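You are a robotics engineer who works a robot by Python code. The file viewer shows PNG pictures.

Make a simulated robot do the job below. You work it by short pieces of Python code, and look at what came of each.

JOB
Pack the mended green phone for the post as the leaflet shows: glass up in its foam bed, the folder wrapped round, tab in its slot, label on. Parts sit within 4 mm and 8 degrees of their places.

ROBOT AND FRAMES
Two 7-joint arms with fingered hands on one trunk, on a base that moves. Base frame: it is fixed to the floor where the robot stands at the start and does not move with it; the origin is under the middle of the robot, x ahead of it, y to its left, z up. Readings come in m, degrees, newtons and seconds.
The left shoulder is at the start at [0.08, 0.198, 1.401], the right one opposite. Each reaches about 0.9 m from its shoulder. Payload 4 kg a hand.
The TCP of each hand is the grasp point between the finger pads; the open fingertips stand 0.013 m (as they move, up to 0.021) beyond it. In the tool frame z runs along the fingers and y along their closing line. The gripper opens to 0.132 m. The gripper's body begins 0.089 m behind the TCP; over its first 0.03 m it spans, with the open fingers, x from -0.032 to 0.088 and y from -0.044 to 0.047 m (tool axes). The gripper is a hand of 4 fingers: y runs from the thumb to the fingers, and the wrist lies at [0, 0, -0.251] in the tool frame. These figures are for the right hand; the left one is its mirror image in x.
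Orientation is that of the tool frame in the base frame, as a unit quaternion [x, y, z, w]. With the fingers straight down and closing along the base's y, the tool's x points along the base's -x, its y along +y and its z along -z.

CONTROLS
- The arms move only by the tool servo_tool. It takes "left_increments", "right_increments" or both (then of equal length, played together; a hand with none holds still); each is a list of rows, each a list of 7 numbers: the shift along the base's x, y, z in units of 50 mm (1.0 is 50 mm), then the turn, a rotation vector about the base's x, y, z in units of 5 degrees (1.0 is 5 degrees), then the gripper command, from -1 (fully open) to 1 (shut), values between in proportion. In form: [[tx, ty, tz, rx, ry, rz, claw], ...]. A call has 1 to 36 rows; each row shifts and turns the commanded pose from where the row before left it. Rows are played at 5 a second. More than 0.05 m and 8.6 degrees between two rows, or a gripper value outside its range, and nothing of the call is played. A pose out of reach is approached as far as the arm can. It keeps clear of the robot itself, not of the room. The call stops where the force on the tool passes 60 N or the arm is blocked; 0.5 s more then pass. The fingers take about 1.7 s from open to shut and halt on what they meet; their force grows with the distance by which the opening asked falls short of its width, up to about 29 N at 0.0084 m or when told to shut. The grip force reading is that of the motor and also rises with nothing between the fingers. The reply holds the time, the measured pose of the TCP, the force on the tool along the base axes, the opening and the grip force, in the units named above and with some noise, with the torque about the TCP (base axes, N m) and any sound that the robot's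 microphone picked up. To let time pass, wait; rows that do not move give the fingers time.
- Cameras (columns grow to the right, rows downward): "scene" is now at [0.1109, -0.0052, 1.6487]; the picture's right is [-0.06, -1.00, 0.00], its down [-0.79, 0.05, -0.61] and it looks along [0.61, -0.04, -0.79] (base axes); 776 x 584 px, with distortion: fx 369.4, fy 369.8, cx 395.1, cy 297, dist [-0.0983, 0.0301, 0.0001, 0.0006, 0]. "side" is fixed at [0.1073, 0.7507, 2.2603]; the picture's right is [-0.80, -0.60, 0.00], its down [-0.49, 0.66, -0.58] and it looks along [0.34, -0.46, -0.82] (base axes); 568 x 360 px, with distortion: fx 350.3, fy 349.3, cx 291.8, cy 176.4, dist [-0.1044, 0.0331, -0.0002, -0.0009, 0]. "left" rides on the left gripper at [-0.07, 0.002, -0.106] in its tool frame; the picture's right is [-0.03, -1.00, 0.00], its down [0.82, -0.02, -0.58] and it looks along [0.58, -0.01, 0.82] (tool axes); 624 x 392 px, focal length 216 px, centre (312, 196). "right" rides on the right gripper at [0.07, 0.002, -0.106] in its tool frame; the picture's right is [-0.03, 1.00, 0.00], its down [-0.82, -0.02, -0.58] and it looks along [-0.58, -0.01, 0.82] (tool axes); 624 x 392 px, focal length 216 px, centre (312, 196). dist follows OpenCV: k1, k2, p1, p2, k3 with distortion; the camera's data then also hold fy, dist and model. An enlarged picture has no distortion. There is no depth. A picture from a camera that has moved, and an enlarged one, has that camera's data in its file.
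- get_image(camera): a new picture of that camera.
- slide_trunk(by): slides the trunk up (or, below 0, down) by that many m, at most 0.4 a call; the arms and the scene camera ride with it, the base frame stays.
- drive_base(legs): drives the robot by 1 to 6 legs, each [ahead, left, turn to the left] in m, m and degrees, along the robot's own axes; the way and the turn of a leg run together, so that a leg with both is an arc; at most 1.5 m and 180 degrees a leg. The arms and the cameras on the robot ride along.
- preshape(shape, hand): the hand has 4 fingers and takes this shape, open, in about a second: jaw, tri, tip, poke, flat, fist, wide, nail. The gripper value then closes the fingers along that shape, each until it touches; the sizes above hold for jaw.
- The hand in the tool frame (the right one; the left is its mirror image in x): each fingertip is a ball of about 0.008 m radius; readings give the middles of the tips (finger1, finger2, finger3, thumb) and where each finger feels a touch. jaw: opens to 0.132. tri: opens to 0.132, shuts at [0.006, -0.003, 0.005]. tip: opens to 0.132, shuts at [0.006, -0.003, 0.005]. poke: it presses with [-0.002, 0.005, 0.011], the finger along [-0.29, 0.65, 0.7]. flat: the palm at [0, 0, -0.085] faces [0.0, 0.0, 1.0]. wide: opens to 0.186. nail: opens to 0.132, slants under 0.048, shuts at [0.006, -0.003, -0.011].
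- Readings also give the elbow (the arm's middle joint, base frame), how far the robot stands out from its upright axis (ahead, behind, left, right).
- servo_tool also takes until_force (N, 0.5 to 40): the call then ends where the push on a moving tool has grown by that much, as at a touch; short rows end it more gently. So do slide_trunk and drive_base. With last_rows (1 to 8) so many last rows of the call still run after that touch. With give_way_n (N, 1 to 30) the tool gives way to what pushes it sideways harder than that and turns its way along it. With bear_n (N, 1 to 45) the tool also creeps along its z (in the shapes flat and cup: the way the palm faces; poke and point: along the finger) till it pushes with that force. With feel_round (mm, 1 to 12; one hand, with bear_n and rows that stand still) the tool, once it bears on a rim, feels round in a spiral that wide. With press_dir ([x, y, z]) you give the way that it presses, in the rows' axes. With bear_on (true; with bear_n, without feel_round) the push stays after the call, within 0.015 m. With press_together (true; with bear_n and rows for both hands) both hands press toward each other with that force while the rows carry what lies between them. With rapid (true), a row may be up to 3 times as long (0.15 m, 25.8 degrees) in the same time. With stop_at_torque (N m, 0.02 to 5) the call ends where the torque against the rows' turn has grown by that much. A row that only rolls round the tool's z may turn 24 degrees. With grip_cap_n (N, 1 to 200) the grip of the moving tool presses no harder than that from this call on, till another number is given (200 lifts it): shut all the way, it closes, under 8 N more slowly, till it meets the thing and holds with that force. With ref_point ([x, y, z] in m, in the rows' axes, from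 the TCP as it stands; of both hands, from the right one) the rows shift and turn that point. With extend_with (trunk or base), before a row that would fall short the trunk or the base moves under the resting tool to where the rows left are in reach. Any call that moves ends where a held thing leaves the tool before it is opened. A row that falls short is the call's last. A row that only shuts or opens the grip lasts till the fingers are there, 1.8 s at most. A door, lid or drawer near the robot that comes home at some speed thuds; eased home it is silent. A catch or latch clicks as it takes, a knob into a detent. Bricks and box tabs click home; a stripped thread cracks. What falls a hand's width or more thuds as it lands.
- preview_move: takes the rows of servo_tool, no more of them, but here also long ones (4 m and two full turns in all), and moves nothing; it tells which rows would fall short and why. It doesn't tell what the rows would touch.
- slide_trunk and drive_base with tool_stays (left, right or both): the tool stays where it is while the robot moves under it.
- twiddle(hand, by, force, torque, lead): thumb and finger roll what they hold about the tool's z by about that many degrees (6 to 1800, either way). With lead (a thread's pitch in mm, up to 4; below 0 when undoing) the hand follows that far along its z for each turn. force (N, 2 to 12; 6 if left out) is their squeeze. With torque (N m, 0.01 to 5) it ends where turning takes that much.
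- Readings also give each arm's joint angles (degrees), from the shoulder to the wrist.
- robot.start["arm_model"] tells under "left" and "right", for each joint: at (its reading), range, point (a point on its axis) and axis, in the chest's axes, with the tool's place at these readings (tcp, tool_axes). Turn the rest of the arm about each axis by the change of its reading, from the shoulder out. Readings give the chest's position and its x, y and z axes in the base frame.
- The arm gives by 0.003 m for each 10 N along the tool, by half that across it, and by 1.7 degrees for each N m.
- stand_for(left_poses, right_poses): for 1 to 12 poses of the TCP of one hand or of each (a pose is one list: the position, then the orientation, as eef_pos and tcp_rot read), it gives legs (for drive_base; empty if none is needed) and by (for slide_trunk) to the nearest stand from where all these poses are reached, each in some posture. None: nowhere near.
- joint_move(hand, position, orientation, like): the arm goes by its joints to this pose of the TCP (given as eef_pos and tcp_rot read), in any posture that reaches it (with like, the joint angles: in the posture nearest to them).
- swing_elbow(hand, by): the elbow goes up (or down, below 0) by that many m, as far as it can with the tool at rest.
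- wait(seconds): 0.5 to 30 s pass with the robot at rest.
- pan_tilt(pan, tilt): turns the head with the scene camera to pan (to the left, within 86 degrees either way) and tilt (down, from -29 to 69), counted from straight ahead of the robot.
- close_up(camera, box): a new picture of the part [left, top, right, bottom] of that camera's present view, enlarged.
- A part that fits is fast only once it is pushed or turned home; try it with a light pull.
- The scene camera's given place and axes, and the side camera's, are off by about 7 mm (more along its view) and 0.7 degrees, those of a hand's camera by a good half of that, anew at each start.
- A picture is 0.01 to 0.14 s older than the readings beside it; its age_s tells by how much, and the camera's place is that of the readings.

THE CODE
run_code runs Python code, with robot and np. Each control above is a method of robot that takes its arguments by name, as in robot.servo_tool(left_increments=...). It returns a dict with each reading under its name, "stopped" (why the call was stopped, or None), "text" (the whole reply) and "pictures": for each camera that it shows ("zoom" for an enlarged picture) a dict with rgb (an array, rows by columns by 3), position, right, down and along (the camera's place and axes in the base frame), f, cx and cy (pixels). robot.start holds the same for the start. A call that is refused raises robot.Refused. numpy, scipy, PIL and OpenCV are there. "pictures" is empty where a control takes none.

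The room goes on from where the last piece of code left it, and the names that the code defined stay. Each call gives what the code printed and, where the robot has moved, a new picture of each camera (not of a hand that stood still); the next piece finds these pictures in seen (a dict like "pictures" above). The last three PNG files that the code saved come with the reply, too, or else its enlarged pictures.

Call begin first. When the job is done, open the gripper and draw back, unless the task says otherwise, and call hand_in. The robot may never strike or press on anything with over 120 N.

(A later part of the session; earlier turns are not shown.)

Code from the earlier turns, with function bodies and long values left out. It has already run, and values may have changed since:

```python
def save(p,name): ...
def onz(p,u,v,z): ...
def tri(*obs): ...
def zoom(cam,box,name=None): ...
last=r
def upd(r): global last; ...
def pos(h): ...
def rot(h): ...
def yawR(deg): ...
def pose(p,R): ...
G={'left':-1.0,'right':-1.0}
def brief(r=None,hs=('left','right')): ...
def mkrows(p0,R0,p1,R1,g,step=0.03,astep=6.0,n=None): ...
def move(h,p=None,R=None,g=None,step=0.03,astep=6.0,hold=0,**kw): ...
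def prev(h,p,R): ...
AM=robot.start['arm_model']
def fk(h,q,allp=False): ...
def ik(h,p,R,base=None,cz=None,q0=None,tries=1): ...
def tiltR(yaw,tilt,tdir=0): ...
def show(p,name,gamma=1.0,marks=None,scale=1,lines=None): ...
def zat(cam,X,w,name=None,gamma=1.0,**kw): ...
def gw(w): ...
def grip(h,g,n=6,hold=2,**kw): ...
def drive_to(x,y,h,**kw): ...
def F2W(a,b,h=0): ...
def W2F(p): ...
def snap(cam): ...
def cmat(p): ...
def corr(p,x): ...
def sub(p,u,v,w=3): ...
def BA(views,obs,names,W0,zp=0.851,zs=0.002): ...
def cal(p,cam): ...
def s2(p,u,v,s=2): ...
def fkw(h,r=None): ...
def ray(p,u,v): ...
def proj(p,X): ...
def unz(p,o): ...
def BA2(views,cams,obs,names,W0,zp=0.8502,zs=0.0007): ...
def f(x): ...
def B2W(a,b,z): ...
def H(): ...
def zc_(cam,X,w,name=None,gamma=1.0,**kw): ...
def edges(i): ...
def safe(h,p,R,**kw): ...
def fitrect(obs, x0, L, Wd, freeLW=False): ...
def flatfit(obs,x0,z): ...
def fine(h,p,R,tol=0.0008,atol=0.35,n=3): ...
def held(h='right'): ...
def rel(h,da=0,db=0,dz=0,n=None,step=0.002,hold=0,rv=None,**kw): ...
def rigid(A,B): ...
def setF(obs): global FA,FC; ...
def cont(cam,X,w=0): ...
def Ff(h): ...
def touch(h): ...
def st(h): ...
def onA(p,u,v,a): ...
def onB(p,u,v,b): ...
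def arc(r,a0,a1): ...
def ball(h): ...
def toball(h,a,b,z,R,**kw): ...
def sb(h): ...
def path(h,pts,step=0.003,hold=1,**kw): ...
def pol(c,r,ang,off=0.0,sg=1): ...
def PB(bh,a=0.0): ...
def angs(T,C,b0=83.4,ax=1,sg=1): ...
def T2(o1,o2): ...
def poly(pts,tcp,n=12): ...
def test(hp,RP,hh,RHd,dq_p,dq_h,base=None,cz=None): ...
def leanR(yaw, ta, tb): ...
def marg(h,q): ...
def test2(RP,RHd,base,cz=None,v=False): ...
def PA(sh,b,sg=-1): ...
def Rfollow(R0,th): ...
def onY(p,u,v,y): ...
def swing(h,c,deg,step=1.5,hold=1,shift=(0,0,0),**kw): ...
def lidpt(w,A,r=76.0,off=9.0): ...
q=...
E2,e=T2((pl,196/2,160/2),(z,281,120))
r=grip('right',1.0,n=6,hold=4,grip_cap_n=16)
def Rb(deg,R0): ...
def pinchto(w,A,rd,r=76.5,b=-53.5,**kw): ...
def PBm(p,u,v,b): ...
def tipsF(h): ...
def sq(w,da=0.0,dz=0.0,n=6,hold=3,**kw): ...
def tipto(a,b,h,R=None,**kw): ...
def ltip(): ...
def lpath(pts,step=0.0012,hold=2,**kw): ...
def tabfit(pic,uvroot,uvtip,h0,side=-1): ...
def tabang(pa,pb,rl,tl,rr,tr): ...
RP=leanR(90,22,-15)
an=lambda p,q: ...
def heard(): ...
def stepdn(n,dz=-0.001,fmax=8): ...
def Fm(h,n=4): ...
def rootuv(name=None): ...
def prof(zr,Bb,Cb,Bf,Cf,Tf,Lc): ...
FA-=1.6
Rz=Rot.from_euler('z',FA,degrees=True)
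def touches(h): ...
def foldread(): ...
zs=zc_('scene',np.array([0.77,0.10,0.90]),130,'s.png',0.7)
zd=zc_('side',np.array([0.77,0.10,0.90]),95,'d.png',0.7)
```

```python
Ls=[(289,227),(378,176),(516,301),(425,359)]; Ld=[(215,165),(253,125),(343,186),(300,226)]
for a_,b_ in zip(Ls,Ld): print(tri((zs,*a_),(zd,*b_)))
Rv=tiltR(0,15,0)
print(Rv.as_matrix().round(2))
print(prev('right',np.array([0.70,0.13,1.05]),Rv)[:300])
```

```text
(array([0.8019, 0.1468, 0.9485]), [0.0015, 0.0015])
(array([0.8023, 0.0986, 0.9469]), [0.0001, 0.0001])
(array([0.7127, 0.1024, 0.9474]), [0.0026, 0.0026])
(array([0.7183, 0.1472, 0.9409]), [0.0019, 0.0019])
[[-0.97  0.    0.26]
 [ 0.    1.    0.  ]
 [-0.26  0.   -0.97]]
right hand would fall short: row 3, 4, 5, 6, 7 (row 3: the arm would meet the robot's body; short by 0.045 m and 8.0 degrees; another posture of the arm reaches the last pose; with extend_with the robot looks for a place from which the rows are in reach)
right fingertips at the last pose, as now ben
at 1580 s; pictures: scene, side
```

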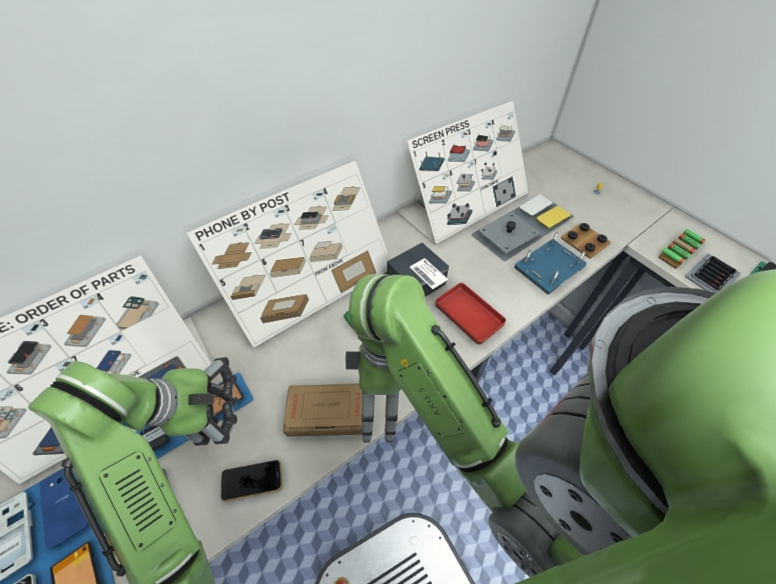

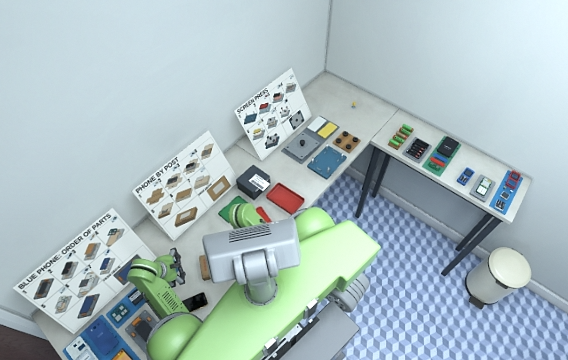

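```python
R1=tiltR(90,62,0); R2=tiltR(FA+180,62,FA+90)
print(R1.as_matrix().round(2)); print(AM['right']['range'])
P1=np.array([0.725,0.12,0.93]); P2=F2W(0.003,-0.033,0.072); PL=F2W(0.003,0.035,0.045)
for base in [(0.15,0.35,0),(0.12,0.33,0),(0.18,0.38,0),(0.10,0.30,10),(0.16,0.40,-10)]:
  for cz in [1.36,1.28]:
    e1,q1,pt1=ik('right',P1,R1,base,cz,q0=[-10,-30,40,90,120,90,0])
    e2,q2,pt2=ik('right',P2,R2,base,cz,q0=q1)
    e3,q3,pt3=ik('left',PL,RP,base,cz)
    print(base,cz,e1,q1,marg('right',q1),'|',e2,q2,marg('right',q2),'elbow',pt2[3].round(2),'|',e3,marg('left',q3))
```

```text
[[-0.   -0.47  0.88]
 [-1.    0.    0.  ]
 [-0.   -0.88 -0.47]]
[[-107.0, 107.0], [-66.0, 124.0], [-26.0, 95.0], [2.0, 147.0], [-164.0, 164.0], [-164.0, 164.0], [-172.0, 172.0]]
(0.15, 0.35, 0) 1.36 0.0861 [  2.  -5. -12. 119. 163.  48. -10.] 1.0 | 0.2639 [-38.   1. -12. 115. 163.  53. -19.] 1.0 elbow [0.23 0.15 1.02] | 0.0 1.0
(0.15, 0.35, 0) 1.28 0.0495 [  4.  -2. -12. 132. 163.  67. -21.] 1.0 | 0.2163 [-35.   6. -12. 127. 163.  76. -32.] 1.0 elbow [0.26 0.17 0.94] | 0.0 12.0
(0.12, 0.33, 0) 1.36 0.0513 [ -0.  -0. -12. 114. 163.  47.  -9.] 1.0 | 0.2693 [-38.   7. -12. 108. 163.  52. -19.] 1.0 elbow [0.23 0.16 1.02] | 0.0 1.0
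(0.12, 0.33, 0) 1.28 0.0153 [  2.   3. -12. 127. 163.  65. -19.] 1.0 | 0.222 [-35.  11. -12. 120. 163.  74. -31.] 1.0 elbow [0.25 0.17 0.95] | 0.0 10.0
(0.18, 0.38, 0) 1.36 0.1435 [  6.  -9. -12. 123. 163.  48. -12.] 1.0 | 0.273 [-38.  -6. -12. 121. 163.  52. -19.] 1.0 elbow [0.23 0.16 1.02] | 0.0 2.0
(0.18, 0.38, 0) 1.28 0.1054 [  8.  -5. -12. 136. 163.  70. -24.] 1.0 | 0.2258 [-34.  -1. -12. 134. 163.  77. -33.] 1.0 elbow [0.25 0.18 0.94] | 0.0 13.0
(0.1, 0.3, 10) 1.36 0.029 [  8.  -3. -12. 116. 163.  47.  -8.] 1.0 | 0.2415 [-30.   6. -12. 108. 163.  51. -17.] 1.0 elbow [0.24 0.14 1.02] | 0.0283 1.0
(0.1, 0.3, 10) 1.28 0.0 [ 10. -14.  16. 114. 163.  62. -17.] 1.0 | 0.1967 [-28.  10. -12. 120. 163.  72. -29.] 1.0 elbow [0.26 0.16 0.95] | 0.0 6.0
(0.16, 0.4, -10) 1.36 0.1479 [ -4.   0. -12. 115. 163.  50. -13.] 1.0 | 0.3366 [-43.   2. -12. 115. 163.  58. -24.] 1.0 elbow [0.21 0.2  1.02] | 0.0 2.0
(0.16, 0.4, -10) 1.28 0.1067 [ -1.   4. -12. 127. 163.  70. -25.] 1.0 | 0.2799 [-39.   8. -12. 127. 163.  83. -39.] 1.0 elbow [0.24 0.21 0.94] | 0.0 13.0
at 1580 s; pictures: none, as the robot has not moved
```

```python
def iks(h,p,R,base,cz,n=14,seed=0):
    rs=np.random.RandomState(seed); rg=np.array(AM[h]['range']); out=[]
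    for k in range(n):
        q0=rg[:,0]+(0.15+0.7*rs.rand(7))*(rg[:,1]-rg[:,0])
        e,q,pt=ik(h,p,R,base,cz,q0=q0)
        if e<3e-3: out.append((marg(h,q),q,pt))
    out.sort(key=lambda x:-x[0]); return out
for base in [(0.15,0.35,0),(0.08,0.30,15),(0.15,0.25,30),(0.20,0.45,-20)]:
    for cz in [1.33]:
        for nm,P_,R_ in [('P1',P1,R1),('P2',P2,R2)]:
            o=iks('right',P_,R_,base,cz)
            print(base,nm,[(m,q.astype(int).tolist(),pt[3].round(2).tolist()) for m,q,pt in o[:3]])
```

```text
(0.15, 0.35, 0) P1 [(np.float64(1.0), [7, -55, 84, 57, 22, -29, 171], [0.2, 0.16, 1.11])]
(0.15, 0.35, 0) P2 [(np.float64(23.0), [-26, -35, 61, 68, 50, -47, 149], [0.24, 0.16, 1.06]), (np.float64(16.0), [-26, -43, 79, 51, -148, 41, -61], [0.24, 0.16, 1.09]), (np.float64(13.0), [-26, -16, 23, 96, 47, -56, 159], [0.24, 0.16, 1.01])]
(0.08, 0.3, 15) P1 [(np.float64(3.0), [17, -12, 10, 109, 16, -52, -169], [0.2, 0.13, 1.0]), (np.float64(3.0), [17, -11, 7, 111, 16, -52, -169], [0.2, 0.13, 1.0]), (np.float64(3.0), [17, -7, 0, 115, 16, -53, -169], [0.2, 0.13, 0.99])]
(0.08, 0.3, 15) P2 [(np.float64(22.0), [-13, -29, 61, 61, 48, -45, 150], [0.24, 0.15, 1.06]), (np.float64(15.0), [-13, -36, 78, 45, -149, 40, -58], [0.24, 0.15, 1.09]), (np.float64(12.0), [-13, -33, 72, 51, -152, 42, -56], [0.24, 0.15, 1.08])]
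(0.15, 0.25, 30) P1 [(np.float64(5.0), [30, -31, 8, 126, 12, -47, -167], [0.2, 0.12, 1.02]), (np.float64(5.0), [30, -30, 5, 127, 12, -47, -167], [0.2, 0.12, 1.02]), (np.float64(5.0), [30, -26, -2, 131, 12, -48, -167], [0.2, 0.12, 1.01])]
(0.15, 0.25, 30) P2 [(np.float64(2.0), [-11, -45, 58, 81, 28, -39, 170], [0.28, 0.09, 1.06]), (np.float64(1.0), [-11, -59, 84, 59, -163, 28, -35], [0.29, 0.09, 1.11]), (np.float64(1.0), [-11, -59, 84, 59, -163, 28, -35], [0.29, 0.09, 1.11])]
(0.2, 0.45, -20) P1 [(np.float64(16.0), [2, -35, 62, 68, 43, -45, 156], [0.22, 0.23, 1.06]), (np.float64(11.0), [2, -45, 84, 47, -151, 37, -54], [0.22, 0.23, 1.1]), (np.float64(9.0), [2, -42, 77, 54, -155, 40, -51], [0.22, 0.23, 1.09])]
(0.2, 0.45, -20) P2 [(np.float64(30.0), [-30, -36, 60, 70, 66, -61, 137], [0.21, 0.24, 1.06]), (np.float64(24.0), [-30, -15, 20, 99, 63, -69, 148], [0.21, 0.24, 1.0]), (np.float64(20.0), [-30, -41, 70, 61, -144, 58, -78], [0.21, 0.24, 1.07])]
at 1580 s; pictures: none, as the robot has not moved
```

```python
R1=tiltR(-90,62,0); R2=tiltR(FA,62,FA+90); print(R1.as_matrix().round(2)); print((Rz.inv()*R2).as_matrix().round(2))
for base in [(0.259,0.614,-10.2),(0.22,0.52,-20),(0.20,0.45,-20),(0.18,0.45,-10),(0.15,0.45,-10),(0.18,0.5,-15)]:
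  for cz in [1.37,1.30]:
    e1,q1,pt1=ik('right',P1,R1,base,cz,q0=[2,-30,50,75,43,-45,-24])
    e2,q2,pt2=ik('right',P2,R2,base,cz,q0=[-30,-30,50,75,66,-61,-43])
    e3,q3,pt3=ik('left',PL,RP,base,cz)
    print(base,cz,e1,q1.astype(int),marg('right',q1),pt1[3].round(2),'|',e2,q2.astype(int),marg('right',q2),pt2[3].round(2),'|',e3,marg('left',q3))
```

```text
[[-0.    0.47  0.88]
 [ 1.    0.    0.  ]
 [-0.    0.88 -0.47]]
[[-1.   -0.    0.  ]
 [ 0.    0.47  0.88]
 [-0.    0.88 -0.47]]
(0.259, 0.614, -10.2) 1.37 0.0 [ 45 -20  44  68  76 -71 -50] 46.0 [0.33 0.37 1.07] | 0.0 [ 19 -44  50  82  92 -98 -58] 22.0 [0.25 0.44 1.09] | 0.0 2.0
(0.259, 0.614, -10.2) 1.3 0.0 [ 45 -24  54  73  74 -79 -38] 41.0 [0.33 0.37 1.02] | 0.0 [  19  -50   59   89   94 -104  -46] 16.0 [0.24 0.44 1.03] | 0.0 11.0
(0.22, 0.52, -20) 1.37 0.0 [ 14 -23  44  71  59 -52 -39] 43.0 [0.25 0.29 1.07] | 0.0 [-17 -34  47  77  77 -71 -53] 32.0 [0.21 0.31 1.08] | 0.0 1.0
(0.22, 0.52, -20) 1.3 0.0 [ 14 -28  54  76  55 -61 -27] 38.0 [0.25 0.29 1.02] | 0.0 [-17 -39  56  83  75 -78 -41] 27.0 [0.21 0.31 1.02] | 0.0 10.0
(0.2, 0.45, -20) 1.37 0.0 [  2 -27  47  72  44 -42 -28] 39.0 [0.22 0.23 1.07] | 0.0 [-30 -29  47  73  67 -58 -47] 37.0 [0.21 0.24 1.07] | 0.0 1.0
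(0.2, 0.45, -20) 1.3 0.0 [  2 -32  56  78  41 -53 -17] 34.0 [0.22 0.23 1.02] | 0.0 [-30 -34  56  79  64 -66 -35] 32.0 [0.21 0.24 1.02] | 0.0 11.0
(0.18, 0.45, -10) 1.37 0.0 [ 14 -30  47  75  47 -43 -30] 36.0 [0.22 0.24 1.07] | 0.0 [-20 -32  47  76  67 -58 -47] 34.0 [0.21 0.24 1.08] | 0.0 1.0
(0.18, 0.45, -10) 1.3 0.0 [ 14 -35  56  81  44 -54 -19] 31.0 [0.22 0.24 1.02] | 0.0 [-20 -37  56  82  64 -67 -35] 29.0 [0.21 0.24 1.02] | 0.0 9.0
(0.15, 0.45, -10) 1.37 0.0 [ 12 -24  46  70  44 -42 -27] 42.0 [0.22 0.23 1.07] | 0.0 [-19 -26  46  71  68 -59 -48] 40.0 [0.21 0.24 1.07] | 0.0 1.0
(0.15, 0.45, -10) 1.3 0.0 [ 12 -29  56  75  41 -53 -16] 37.0 [0.22 0.23 1.02] | 0.0 [-19 -31  55  77  65 -67 -35] 35.0 [0.21 0.24 1.02] | 0.0 8.0
(0.18, 0.5, -15) 1.37 0.0 [ 15 -22  44  69  54 -48 -36] 44.0 [0.24 0.27 1.07] | 0.0 [-15 -29  47  73  74 -67 -51] 37.0 [0.21 0.29 1.07] | 0.0 1.0
(0.18, 0.5, -15) 1.3 0.0 [ 15 -26  54  74  50 -58 -24] 40.0 [0.24 0.27 1.02] | 0.0 [-15 -34  56  79  72 -75 -39] 32.0 [0.21 0.29 1.02] | 0.0 9.0
at 1580 s; pictures: none, as the robot has not moved
```

```python
safe('right',pos('right')+np.array([0.0,0,0.06]),rot('right'),step=0.02)
safe('left',pos('left')+np.array([0.0,0,0.04]),rot('left'),step=0.02)
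r=drive_to(0.19,0.50,-15); print(r['stopped'],last['robot x, y, heading'],pos('right'),pos('left'),last['chest position'])
Pp=np.array([0.62,0.16,1.06])
e,q,pt=ik('right',Pp,R1,q0=[14,-25,45,75,55,-50,-36]); print(e,q,marg('right',q),pt.round(2))
r=upd(robot.joint_move(hand='right',position=[float(x) for x in Pp],orientation=[float(x) for x in R1.as_quat()],like=[float(x) for x in q])); print(r['stopped'],pos('right'),last['right_joint angles'],last['chest position'])
upd(robot.pan_tilt(pan=-18,tilt=52))
show(snap('right'),'r.png',scale=2)
```

```text
NOT MOVED: right hand would fall short: row 2 (row 2: joint 3, 6 at its end (1 is at the shoulder); short by 0.026 m and 0.0 degrees; the last pose is in reach with the trunk moved by 0.05 m; with extend_with the robot looks for a place from which the rows are in reach)
Traceback (most recent call last):
  File "code275", line 1, in <module>
    safe('right',pos('right')+np.array([0.0,0,0.06]),rot('right'),step=0.02)
    ~~~~^^^^^^^^^^^^^^^^^^^^^^^^^^^^^^^^^^^^^^^^^^^^^^^^^^^^^^^^^^^^^^^^^^^^
  File "code45", line 5, in safe
    print('NOT MOVED:',t.split('\n')[0]); raise RuntimeError('reach')
                                          ^^^^^^^^^^^^^^^^^^^^^^^^^^^
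RuntimeError: reach
at 1580 s; pictures: scene, side
```

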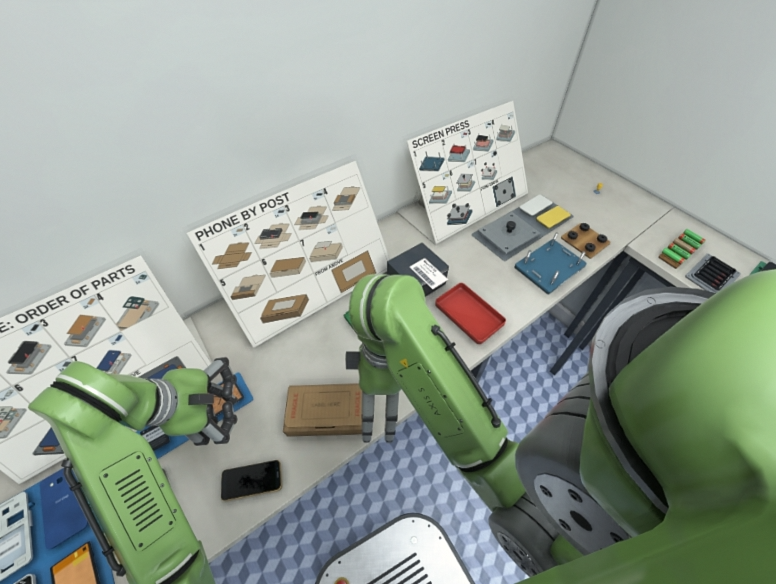

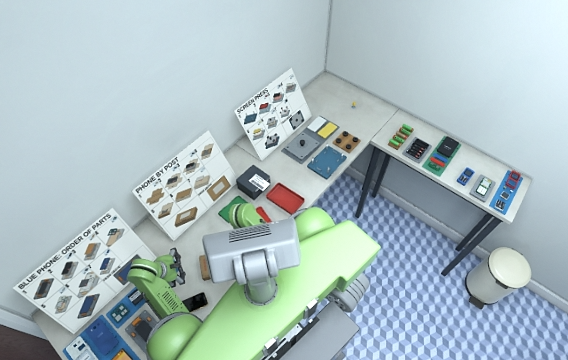

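```python
print([l for l in last['text'].split('\n') if 'trunk travel' in l])
upd(robot.slide_trunk(by=0.04)); grip('right',gw(0.03),n=2,hold=3)
r=drive_to(0.19,0.50,-15); print(r['stopped'],last['robot x, y, heading'],pos('right'),pos('left'),last['chest position'])
Pp=np.array([0.62,0.18,1.10])
e,q,pt=ik('right',Pp,R1,q0=[14,-25,45,75,55,-50,-36]); print(e,q,marg('right',q),pt.round(2))
```

```text
['trunk travel left (down, up): [-0.777, 0.063]']
None [0.1871, 0.5049, -15.2] [0.484  0.2866 1.0503] [0.6431 0.4817 1.0666] [0.1848, 0.5044, 1.4069]
0.0 [ 16. -52.  59. 105.  52. -68. -16.] 14.0 [[0.21 0.29 1.51]
 [0.21 0.29 1.41]
 [0.1  0.36 1.3 ]
 [0.14 0.33 1.14]
 [0.23 0.28 1.14]
 [0.4  0.18 1.22]
 [0.46 0.18 1.19]]
at 1587 s; pictures: scene, right, left, side
```

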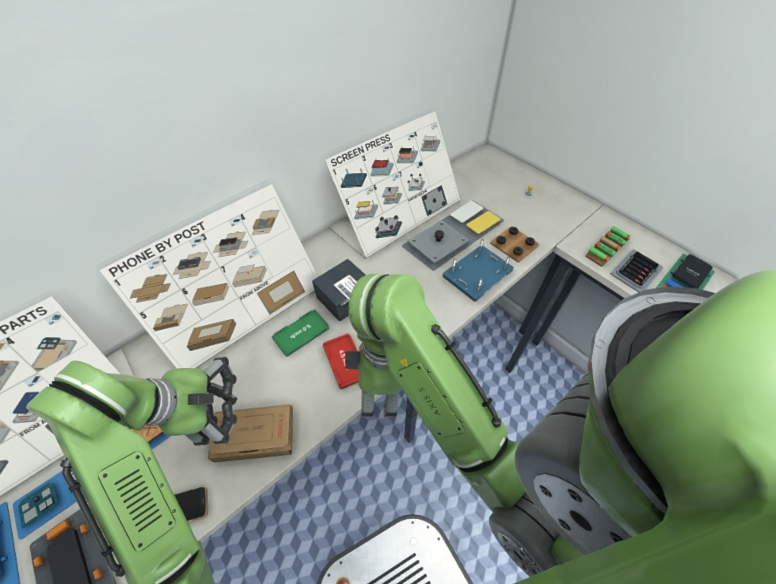

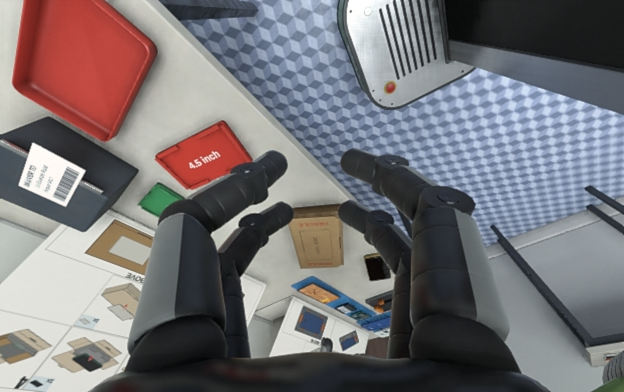

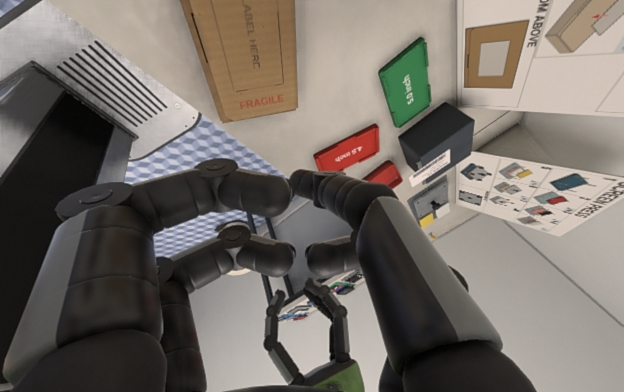

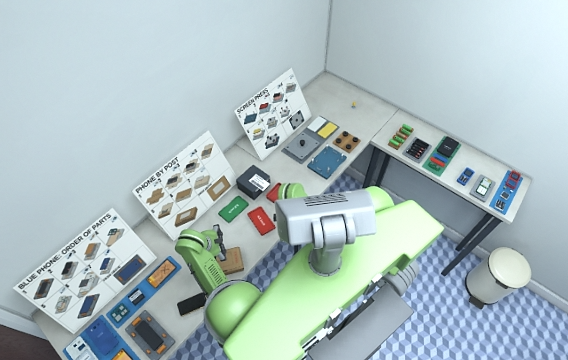

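```python
Pp=np.array([0.655,0.14,1.08])
e,q,pt=ik('right',Pp,R1,q0=[14,-25,45,75,55,-50,-36]); print(e,q,marg('right',q))
r=upd(robot.joint_move(hand='right',position=[float(x) for x in Pp],orientation=[float(x) for x in R1.as_quat()],like=[float(x) for x in q])); print(r['stopped'],pos('right'),last['right_joint angles'],last['chest position'],heard())
upd(robot.pan_tilt(pan=-18,tilt=52))
safe('right',np.array([0.655,0.125,0.99]),R1,step=0.015,hold=2)
zs=zc_('scene',np.array([0.75,0.11,0.92]),110,'s.png',0.7)
show(snap('right'),'r.png',scale=2)
zl=zc_('left',np.array([0.75,0.11,0.92]),110,'l.png',0.7)
```

```text
0.0 [ 20. -42.  58.  93.  55. -68. -21.] 24.0
stopped (right hand): the arm was blocked (arm near the robot's body); the commanded pose is now the measured one [0.6681 0.1449 1.0925] [19.1, -42.7, 60.5, 91.4, 56.4, -64.7, -22.3] [0.1856, 0.507, 1.402] []
at 1595 s; pictures: scene, right, side, s.png, r.png, l.png
```

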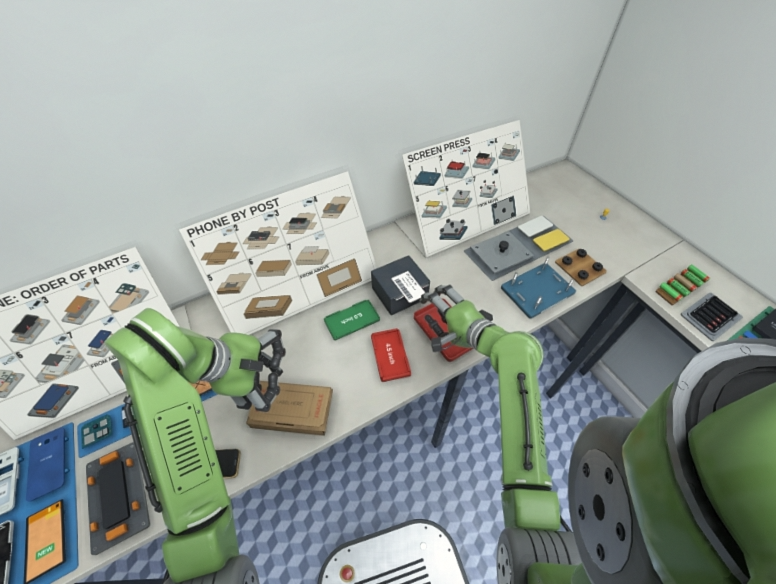

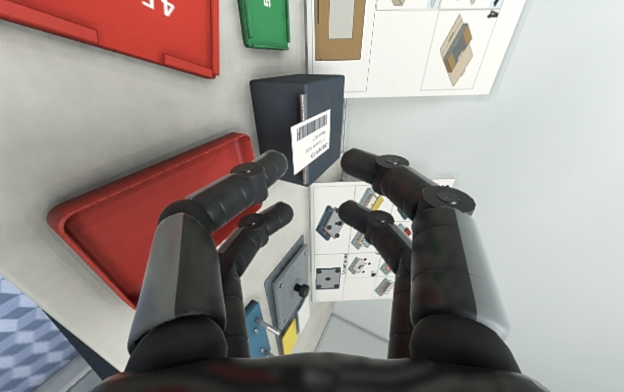

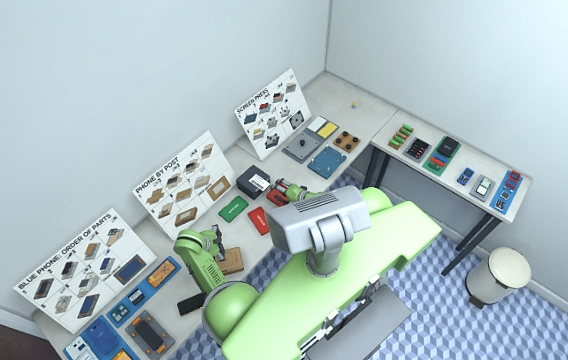

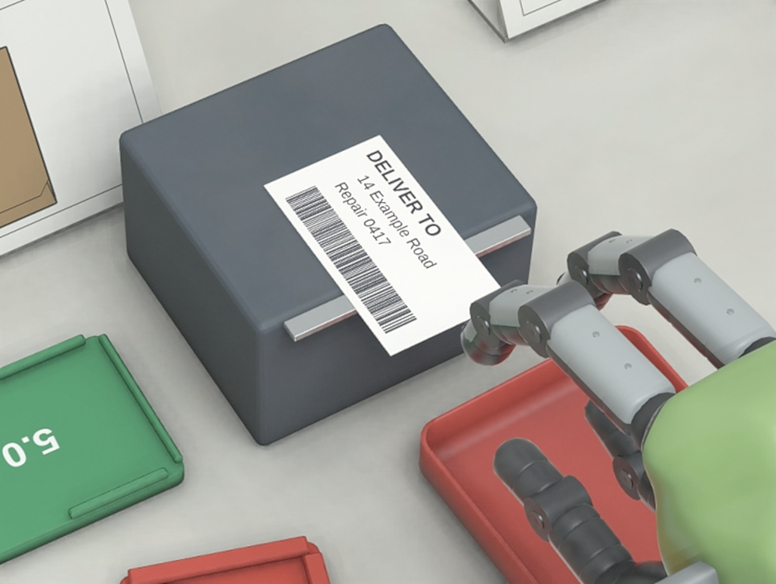

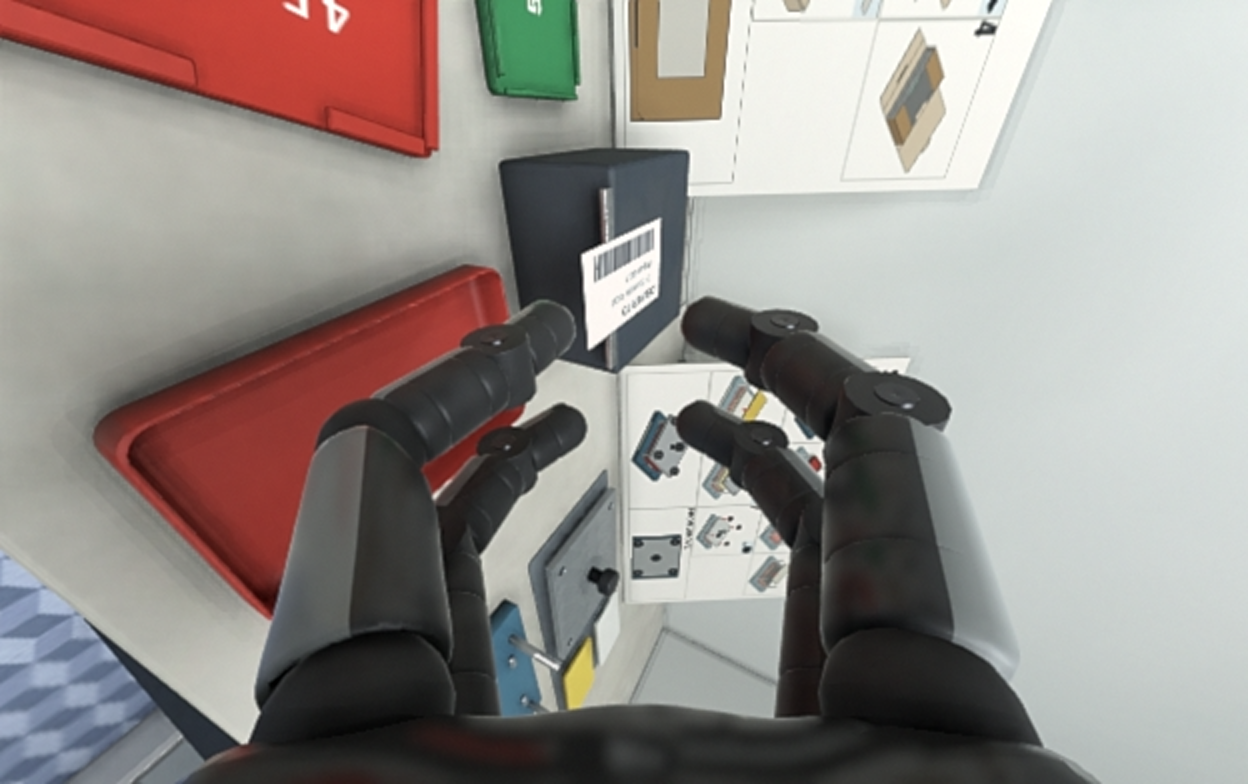

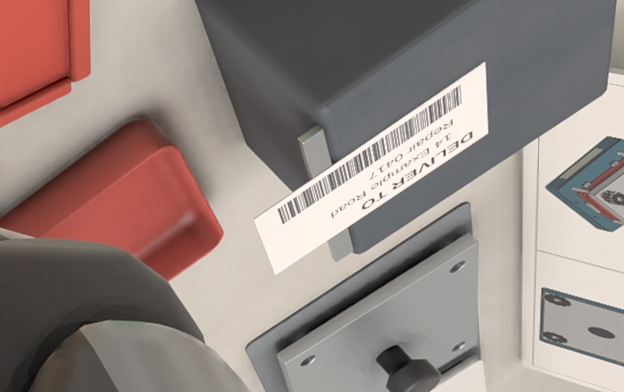

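```python
pr=cal(snap('right'),'right')
zr=zc_('right',np.array([0.755,0.115,0.925]),110,'r.png',0.7)
S={'farL':(264,185),'farR':(381,135),'nearL':(390,355)}
Lf={'farL':(485,62),'farR':(489,133),'nearL':(253,219),'nearR':(275,275)}
Rr={'farL':(660/2,218/2),'farR':(659/2,296/2),'nearL':(582/2,253/2),'nearR':(588/2,348/2)}
LC={}
for k in Lf:
    obs=[(zl,*Lf[k]),(pr,*Rr[k])]+([(zs,*S[k])] if k in S else [])
    X,e=tri(*obs); LC[k]=X; print(k,X.round(4),e)
print('bar L front',tri((zs,295,337),(zl,299,138),(pr,601/2,188/2)))
print('tray rim',tri((zs,423,430),(zl,170,146)))
print(last['right_joint angles'],last['right_elbow'],last['right_force'])
```

```text
farL [0.818  0.1338 0.9264] [0.0012, 0.0014, 0.0005]
farR [0.8159 0.0837 0.9269] [0.0011, 0.0008, 0.0005]
nearL [0.7281 0.1382 0.9263] [0.0011, 0.0013, 0.0005]
nearR [0.7257 0.0883 0.9266] [0.0014, 0.0014]
bar L front (array([0.7542, 0.1612, 0.9231]), [0.0008, 0.0009, 0.0015])
tray rim (array([0.7256, 0.1239, 0.8739]), [0.0003, 0.0003])
[22.9, -37.5, 49.4, 83.7, 60.9, -57.5, -37.9] [0.1849, 0.315, 1.1108] [-0.4, -0.2, -0.6]
at 1595 s; pictures: r.png
```

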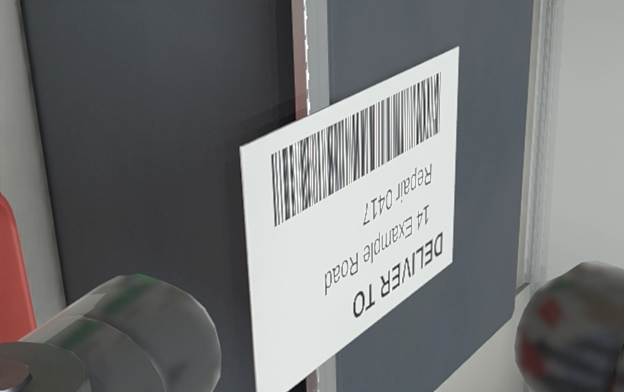

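```python
def ontoolx(p,u,v,x,h='right'):
    o,d=ray(p,u,v); Ri=p['tR'].inv(); o=Ri.apply(o-p['tp']); d=Ri.apply(d); return ((o+d*(x-o[0])/d[0])*1000).round(1)
print(pr.keys())
print('PIP disc',ontoolx(pr,893/2,398/2,0.030),'disc rim',ontoolx(pr,950/2,408/2,0.029),'DIP disc',ontoolx(pr,784/2,320/2,0.028),'rim',ontoolx(pr,817/2,326/2,0.027))
print('prox outer',ontoolx(pr,1018/2,668/2,0.024),ontoolx(pr,945/2,425/2,0.024))
print(last['right_fingertips'])
LN=(LC['nearL']+LC['nearR'])/2; LFar=(LC['farL']+LC['farR'])/2; ld=LFar-LN; LA=np.degrees(np.arctan2(ld[1],ld[0])); ld/=np.linalg.norm(ld); print(LN,LFar,LA)
```

```text
dict_keys(['position', 'right', 'down', 'along', 'f', 'cx', 'cy', 'age_s', 'rgb', 'tp', 'tR'])
PIP disc [ 30.   43.1 -47. ] disc rim [ 29.   51.8 -48.7] DIP disc [ 28.   35.6 -13. ] rim [ 27.   42.9 -14.5]
prox outer [ 24.   38.4 -85.4] [ 24.   53.9 -47.2]
[[0.018, 0.0233, 0.0048], [-0.0175, 0.0232, 0.0049], [-0.0181, -0.0234, 0.0047], [0.0181, -0.0236, 0.0041]]
[0.7269 0.1132 0.9264] [0.817  0.1087 0.9266] -2.841111718681474
at 1595 s; pictures: none, as the robot has not moved
```

```python
RK=tiltR(-90+LA,70,LA)
mid=LN+ld*0.0125; PK=mid-RK.apply([0,0,0.005]); print(PK)
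grip('right',gw(0.024),n=1,hold=4)
safe('right',PK-ld*0.04+np.array([0,0,0.004]),RK,step=0.008,astep=3,hold=1)
safe('right',PK-ld*0.012,RK,step=0.004,hold=2,until_force=2); print(pos('right'),last['right_force'],touch('right'))
safe('right',PK,RK,step=0.002,hold=3,until_force=2); print(pos('right'),last['right_force'],touch('right'),last['right_joint angles'])
zs=zc_('scene',mid,70,'s.png',0.7)
zr=zc_('right',mid,260,'r.png',0.7)
zl=zc_('left',mid,80,'l.png',0.7)
```

```text
[0.7347 0.1128 0.9282]
[0.7219 0.1136 0.9287] [-0.7, 0.6, -0.2] []
[0.7352 0.1138 0.9288] [0.4, -0.1, 0.1] [] [15.9, -15.7, 31.6, 66.7, 71.1, -34.5, -60.4]
at 1604 s; pictures: scene, right, side, s.png, r.png, l.png
```

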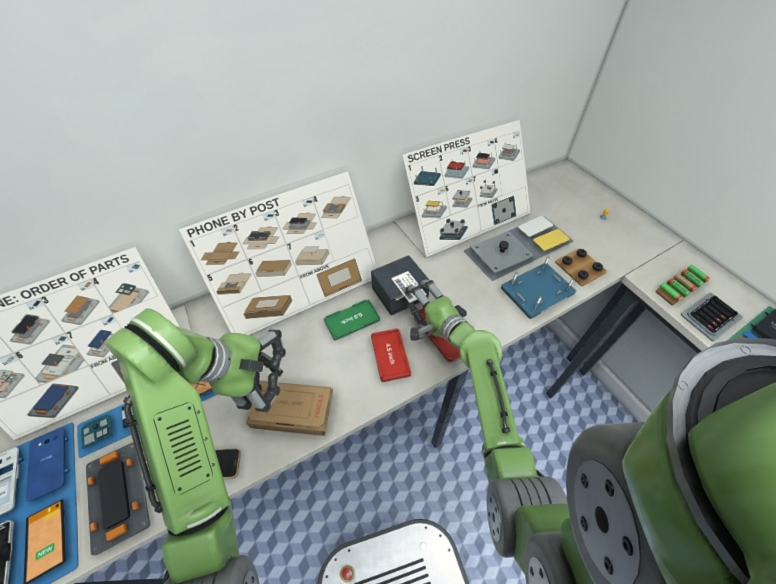

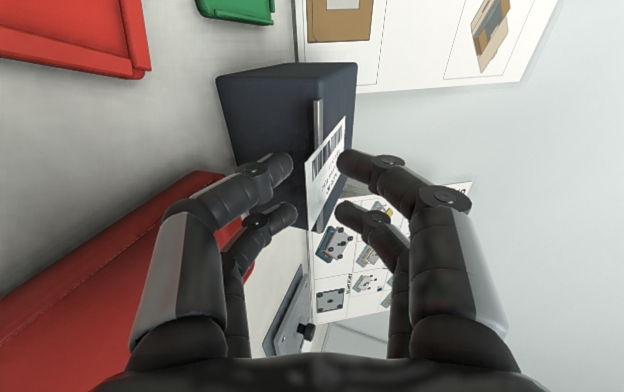

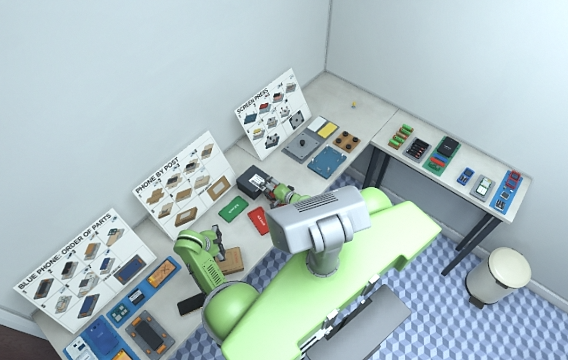

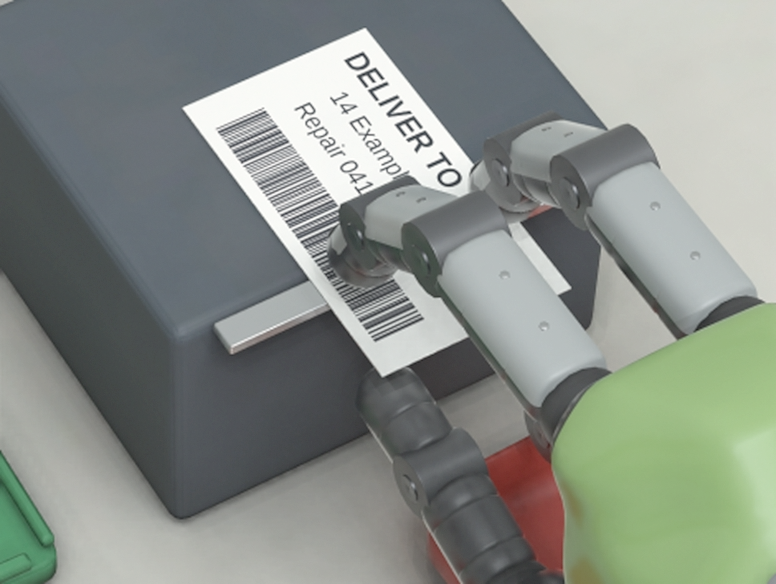

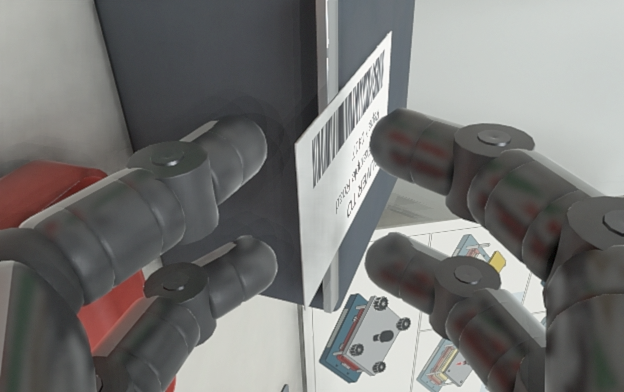

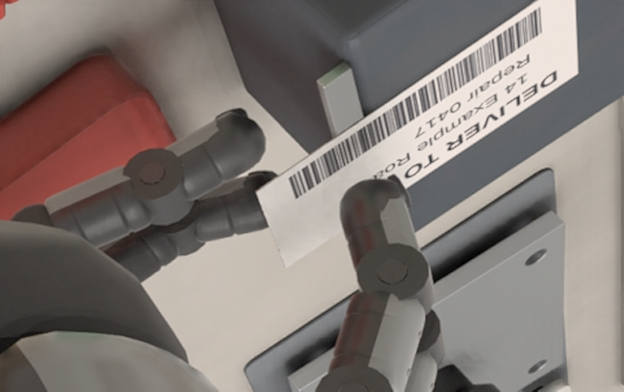

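```python
def W2T(X,h='right'): return (rot(h).inv().apply(np.array(X)-pos(h))*1000).round(1)
nl=tri((zs,382,377),(zr,295,143),(zl,255,191)); nr=tri((zs,571,290),(zr,305,308),(zl,286,268)); fl=tri((zs,182,105),(zr,391,31))
for n_,x in(('nearL',nl),('nearR',nr),('farL',fl)): print(n_,x[0].round(4),W2T(x[0]),x[1])
print('upper-left ball',W2T(tri((zr,406,145),(zl,374,214),(zs,362,256))[0]),'lower-left ball',W2T(tri((zr,234,149),(zl,236,142),(zs,387,397))[0]))
print(last['right_fingertips'])
```

```text
nearL [0.7285 0.1382 0.926 ] [24.1 -5.2 -6.4] [0.0002, 0.001, 0.0011]
nearR [0.7263 0.0886 0.9264] [-25.5  -4.9  -6.4] [0.0005, 0.0011, 0.0015]
farL [0.8201 0.1336 0.9251] [23.8 25.1 80.2] [0.0003, 0.0003]
upper-left ball [18.6 20.5  3.4] lower-left ball [ 17.8 -20.5   5.3]
[[0.0182, 0.0201, 0.0055], [-0.0184, 0.0196, 0.005], [-0.0182, -0.0198, 0.0049], [0.0178, -0.0203, 0.0049]]
at 1604 s; pictures: none, as the robot has not moved
```

```python
grip('right',1,n=1,hold=8,grip_cap_n=8); print(last['right_grip_width'],last['right_grip_force'],last['right_force'],touch('right'),heard(),last['stopped'])
zs=zc_('scene',mid+ld*0.02,70,'s.png',0.7)
zr=zc_('right',mid,260,'r.png',0.7)
zl=zc_('left',mid+ld*0.02,80,'l.png',0.7)
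```

```text
0.0 7.9 [0.6, -0.4, 0.3] ['right_touch: [[0.018, 0.001, 0.0063], [-0.0183, 0.0011, 0.0059], [-0.0179, -0.0008, 0.0023], [0.0181, -0.0011, 0.003]]'] [] None
at 1607 s; pictures: scene, right, side, s.png, r.png, l.png
```

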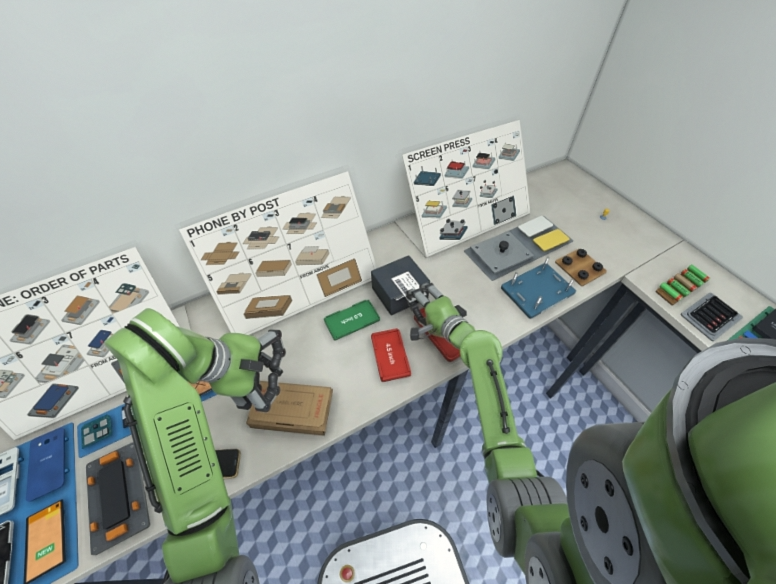

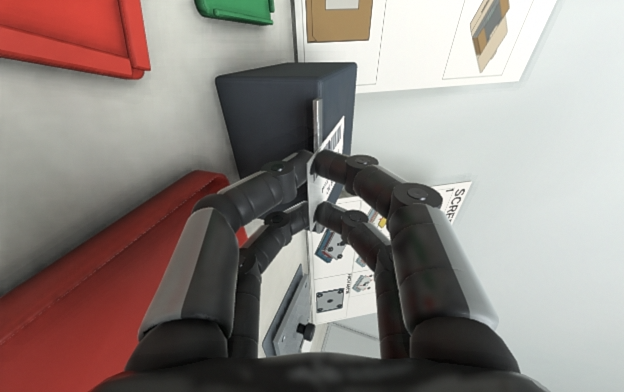

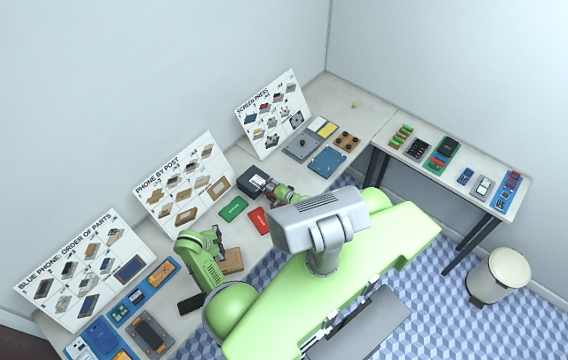

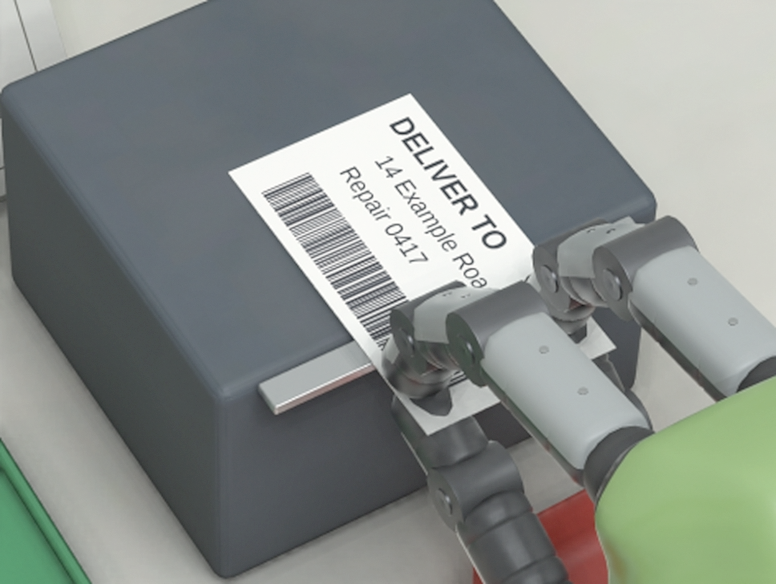

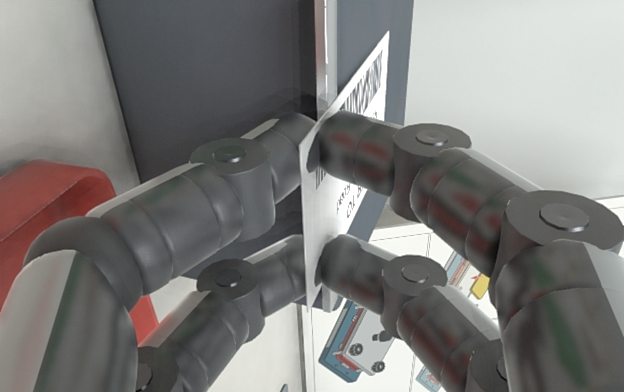

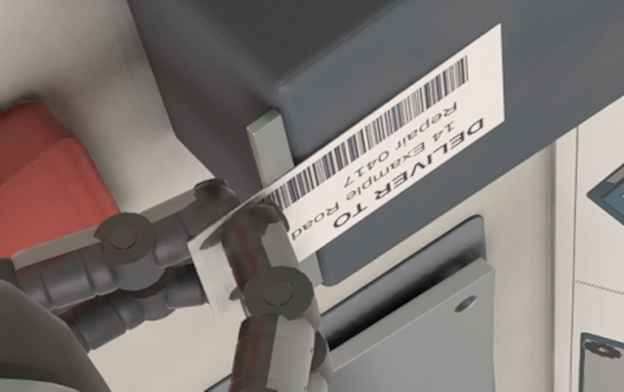

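```python
import inspect
print(st('right')); print(st('left'))
```

```text
right [ 287.6 -259.2   79.1] F [0.7 0.  0.3] w 0.0 ['right_touch: [[0.018, 0.001, 0.0063], [-0.0183, 0.0011, 0.0059], [-0.0179, -0.0008, 0.0023], [0.0181, -0.0011, 0.003]]']  []
None
left [ -9.1 -20.9 215.7] F [-0.4  1.3  0.3] w 0.0 []  []
None
at 1607 s; pictures: none, as the robot has not moved
```

```python
pr=snap('right'); ps=snap('scene')
show(pr,'a.png',0.8,scale=2)
Lc=pos('right')+rot('right').apply([0,0,0.04]); print(Lc, rot('right').as_matrix().round(3))
z=zc_('scene',Lc,220,'b.png',0.9)
z2=zc_('side',Lc,90,'c.png',0.9)
print(last.keys())
```

```text
[0.7728 0.112  0.9155] [[ 0.048  0.339  0.94 ]
 [ 0.999 -0.014 -0.046]
 [-0.002  0.941 -0.339]]
dict_keys(['stopped', 'text', 't', 'left_eef_pos', 'left_tcp_rot', 'left_force', 'left_mean force', 'left_moment', 'left_grip_width', 'left_grip_force', 'left_shape', 'left_fingertips', 'left_joint angles', 'left_elbow', 'right_eef_pos', 'right_tcp_rot', 'right_force', 'right_mean force', 'right_moment', 'right_grip_width', 'right_grip_force', 'right_shape', 'right_fingertips', 'right_touch', 'right_joint angles', 'right_elbow', "right joints allow a turn about the tool's z of", 'trunk travel left (down, up)', 'robot x, y, heading', 'stands out', 'chest position', 'chest axes', 'head pan, tilt', 'stops so far', 'pictures'])
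at 1607 s; pictures: a.png, b.png, c.png
```

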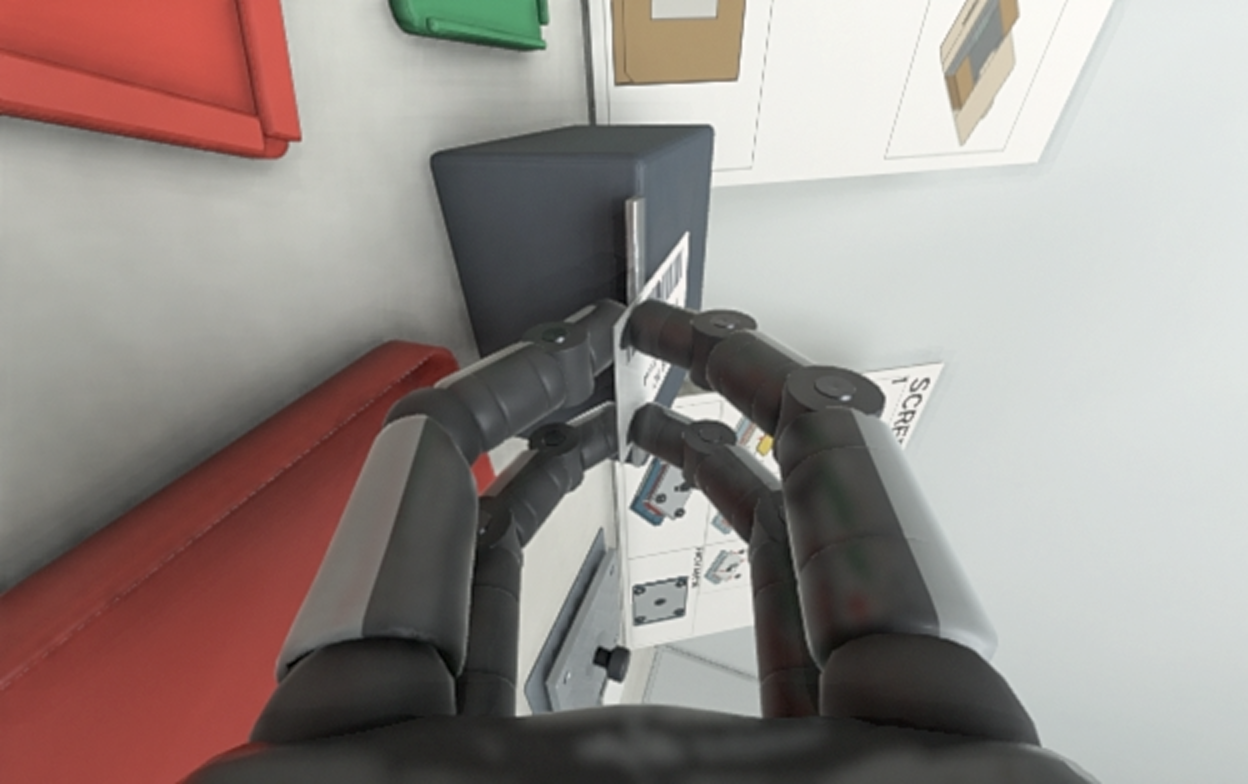

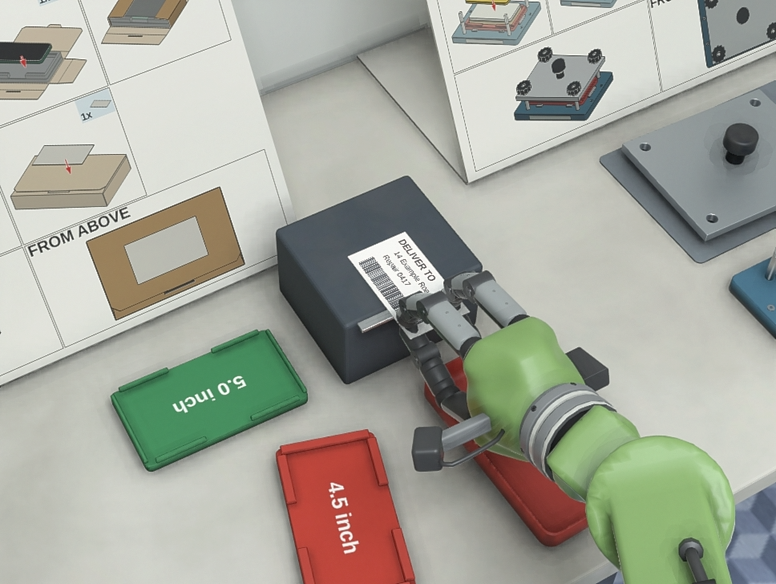

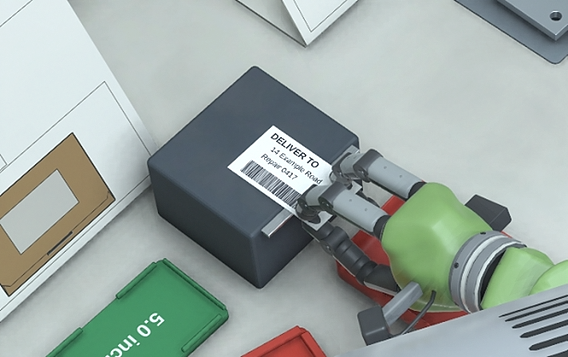

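```python
def relw(h,d,step=0.002,hold=0,rv=None,**kw):
    d=np.array(d,float); n=int(max(1,np.ceil(np.linalg.norm(d)/step)))
    rv=np.zeros(3) if rv is None else np.array(rv,float)
    n=max(n,int(np.ceil(np.linalg.norm(rv)/2)))
    rows=[list(map(float,d/n/0.05))+list(map(float,rv/n/5))+[G[h]]]*n+[[0]*6+[G[h]]]*hold
    for i in range(0,len(rows),36):
        r=upd(robot.servo_tool(**{h+'_increments':rows[i:i+36]},**kw))
        if r['stopped']: break
    return r
for i in range(4):
    r=relw('right',[0,0,0.002],step=0.001,hold=3)
    print(i,pos('right').round(4),np.round(last['right_mean force'],1),np.round(last['right_moment'],2),r['stopped'],last.get('right_touch'),heard())
    if r['stopped'] or np.linalg.norm(last['right_mean force'])>6: break
pr=snap('right'); show(pr,'a.png',0.8,scale=2)
z=zc_('scene',Lc,120,'b.png',0.9)
```

```text
0 [0.7336 0.1123 0.9304] [ 0.1 -0.1  0.2] [-0.04 -0.03  0.03] None [[0.0174, 0.0011, 0.0067], [-0.0178, 0.0003, 0.0061], [-0.0182, -0.0009, 0.0029], [0.0181, 0.0003, 0.0028]] []
1 [0.7347 0.1135 0.9321] [ 0.1 -0.   0.2] [0.   0.   0.06] None [[0.0182, 0.0008, 0.0063], [-0.018, 0.0005, 0.006], [-0.0184, -0.0003, 0.0034], [0.018, -0.0004, 0.0027]] []
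2 [0.7356 0.1125 0.933 ] [0.  0.2 0.2] [ 0.   -0.01 -0.02] None [[0.0179, 0.0009, 0.0064], [-0.0182, 0.0011, 0.0066], [-0.0189, -0.0009, 0.0036], [0.0178, 0.0001, 0.0032]] []
3 [0.7353 0.1129 0.9359] [ 0.2 -0.3  0.5] [-0.03 -0.03  0.  ] None [[0.0182, 0.0013, 0.0061], [-0.0184, 0.0013, 0.0056], [-0.0179, 0.0004, 0.0028], [0.0176, 0.0, 0.0033]] []
at 1611 s; pictures: scene, right, side, a.png, b.png
```

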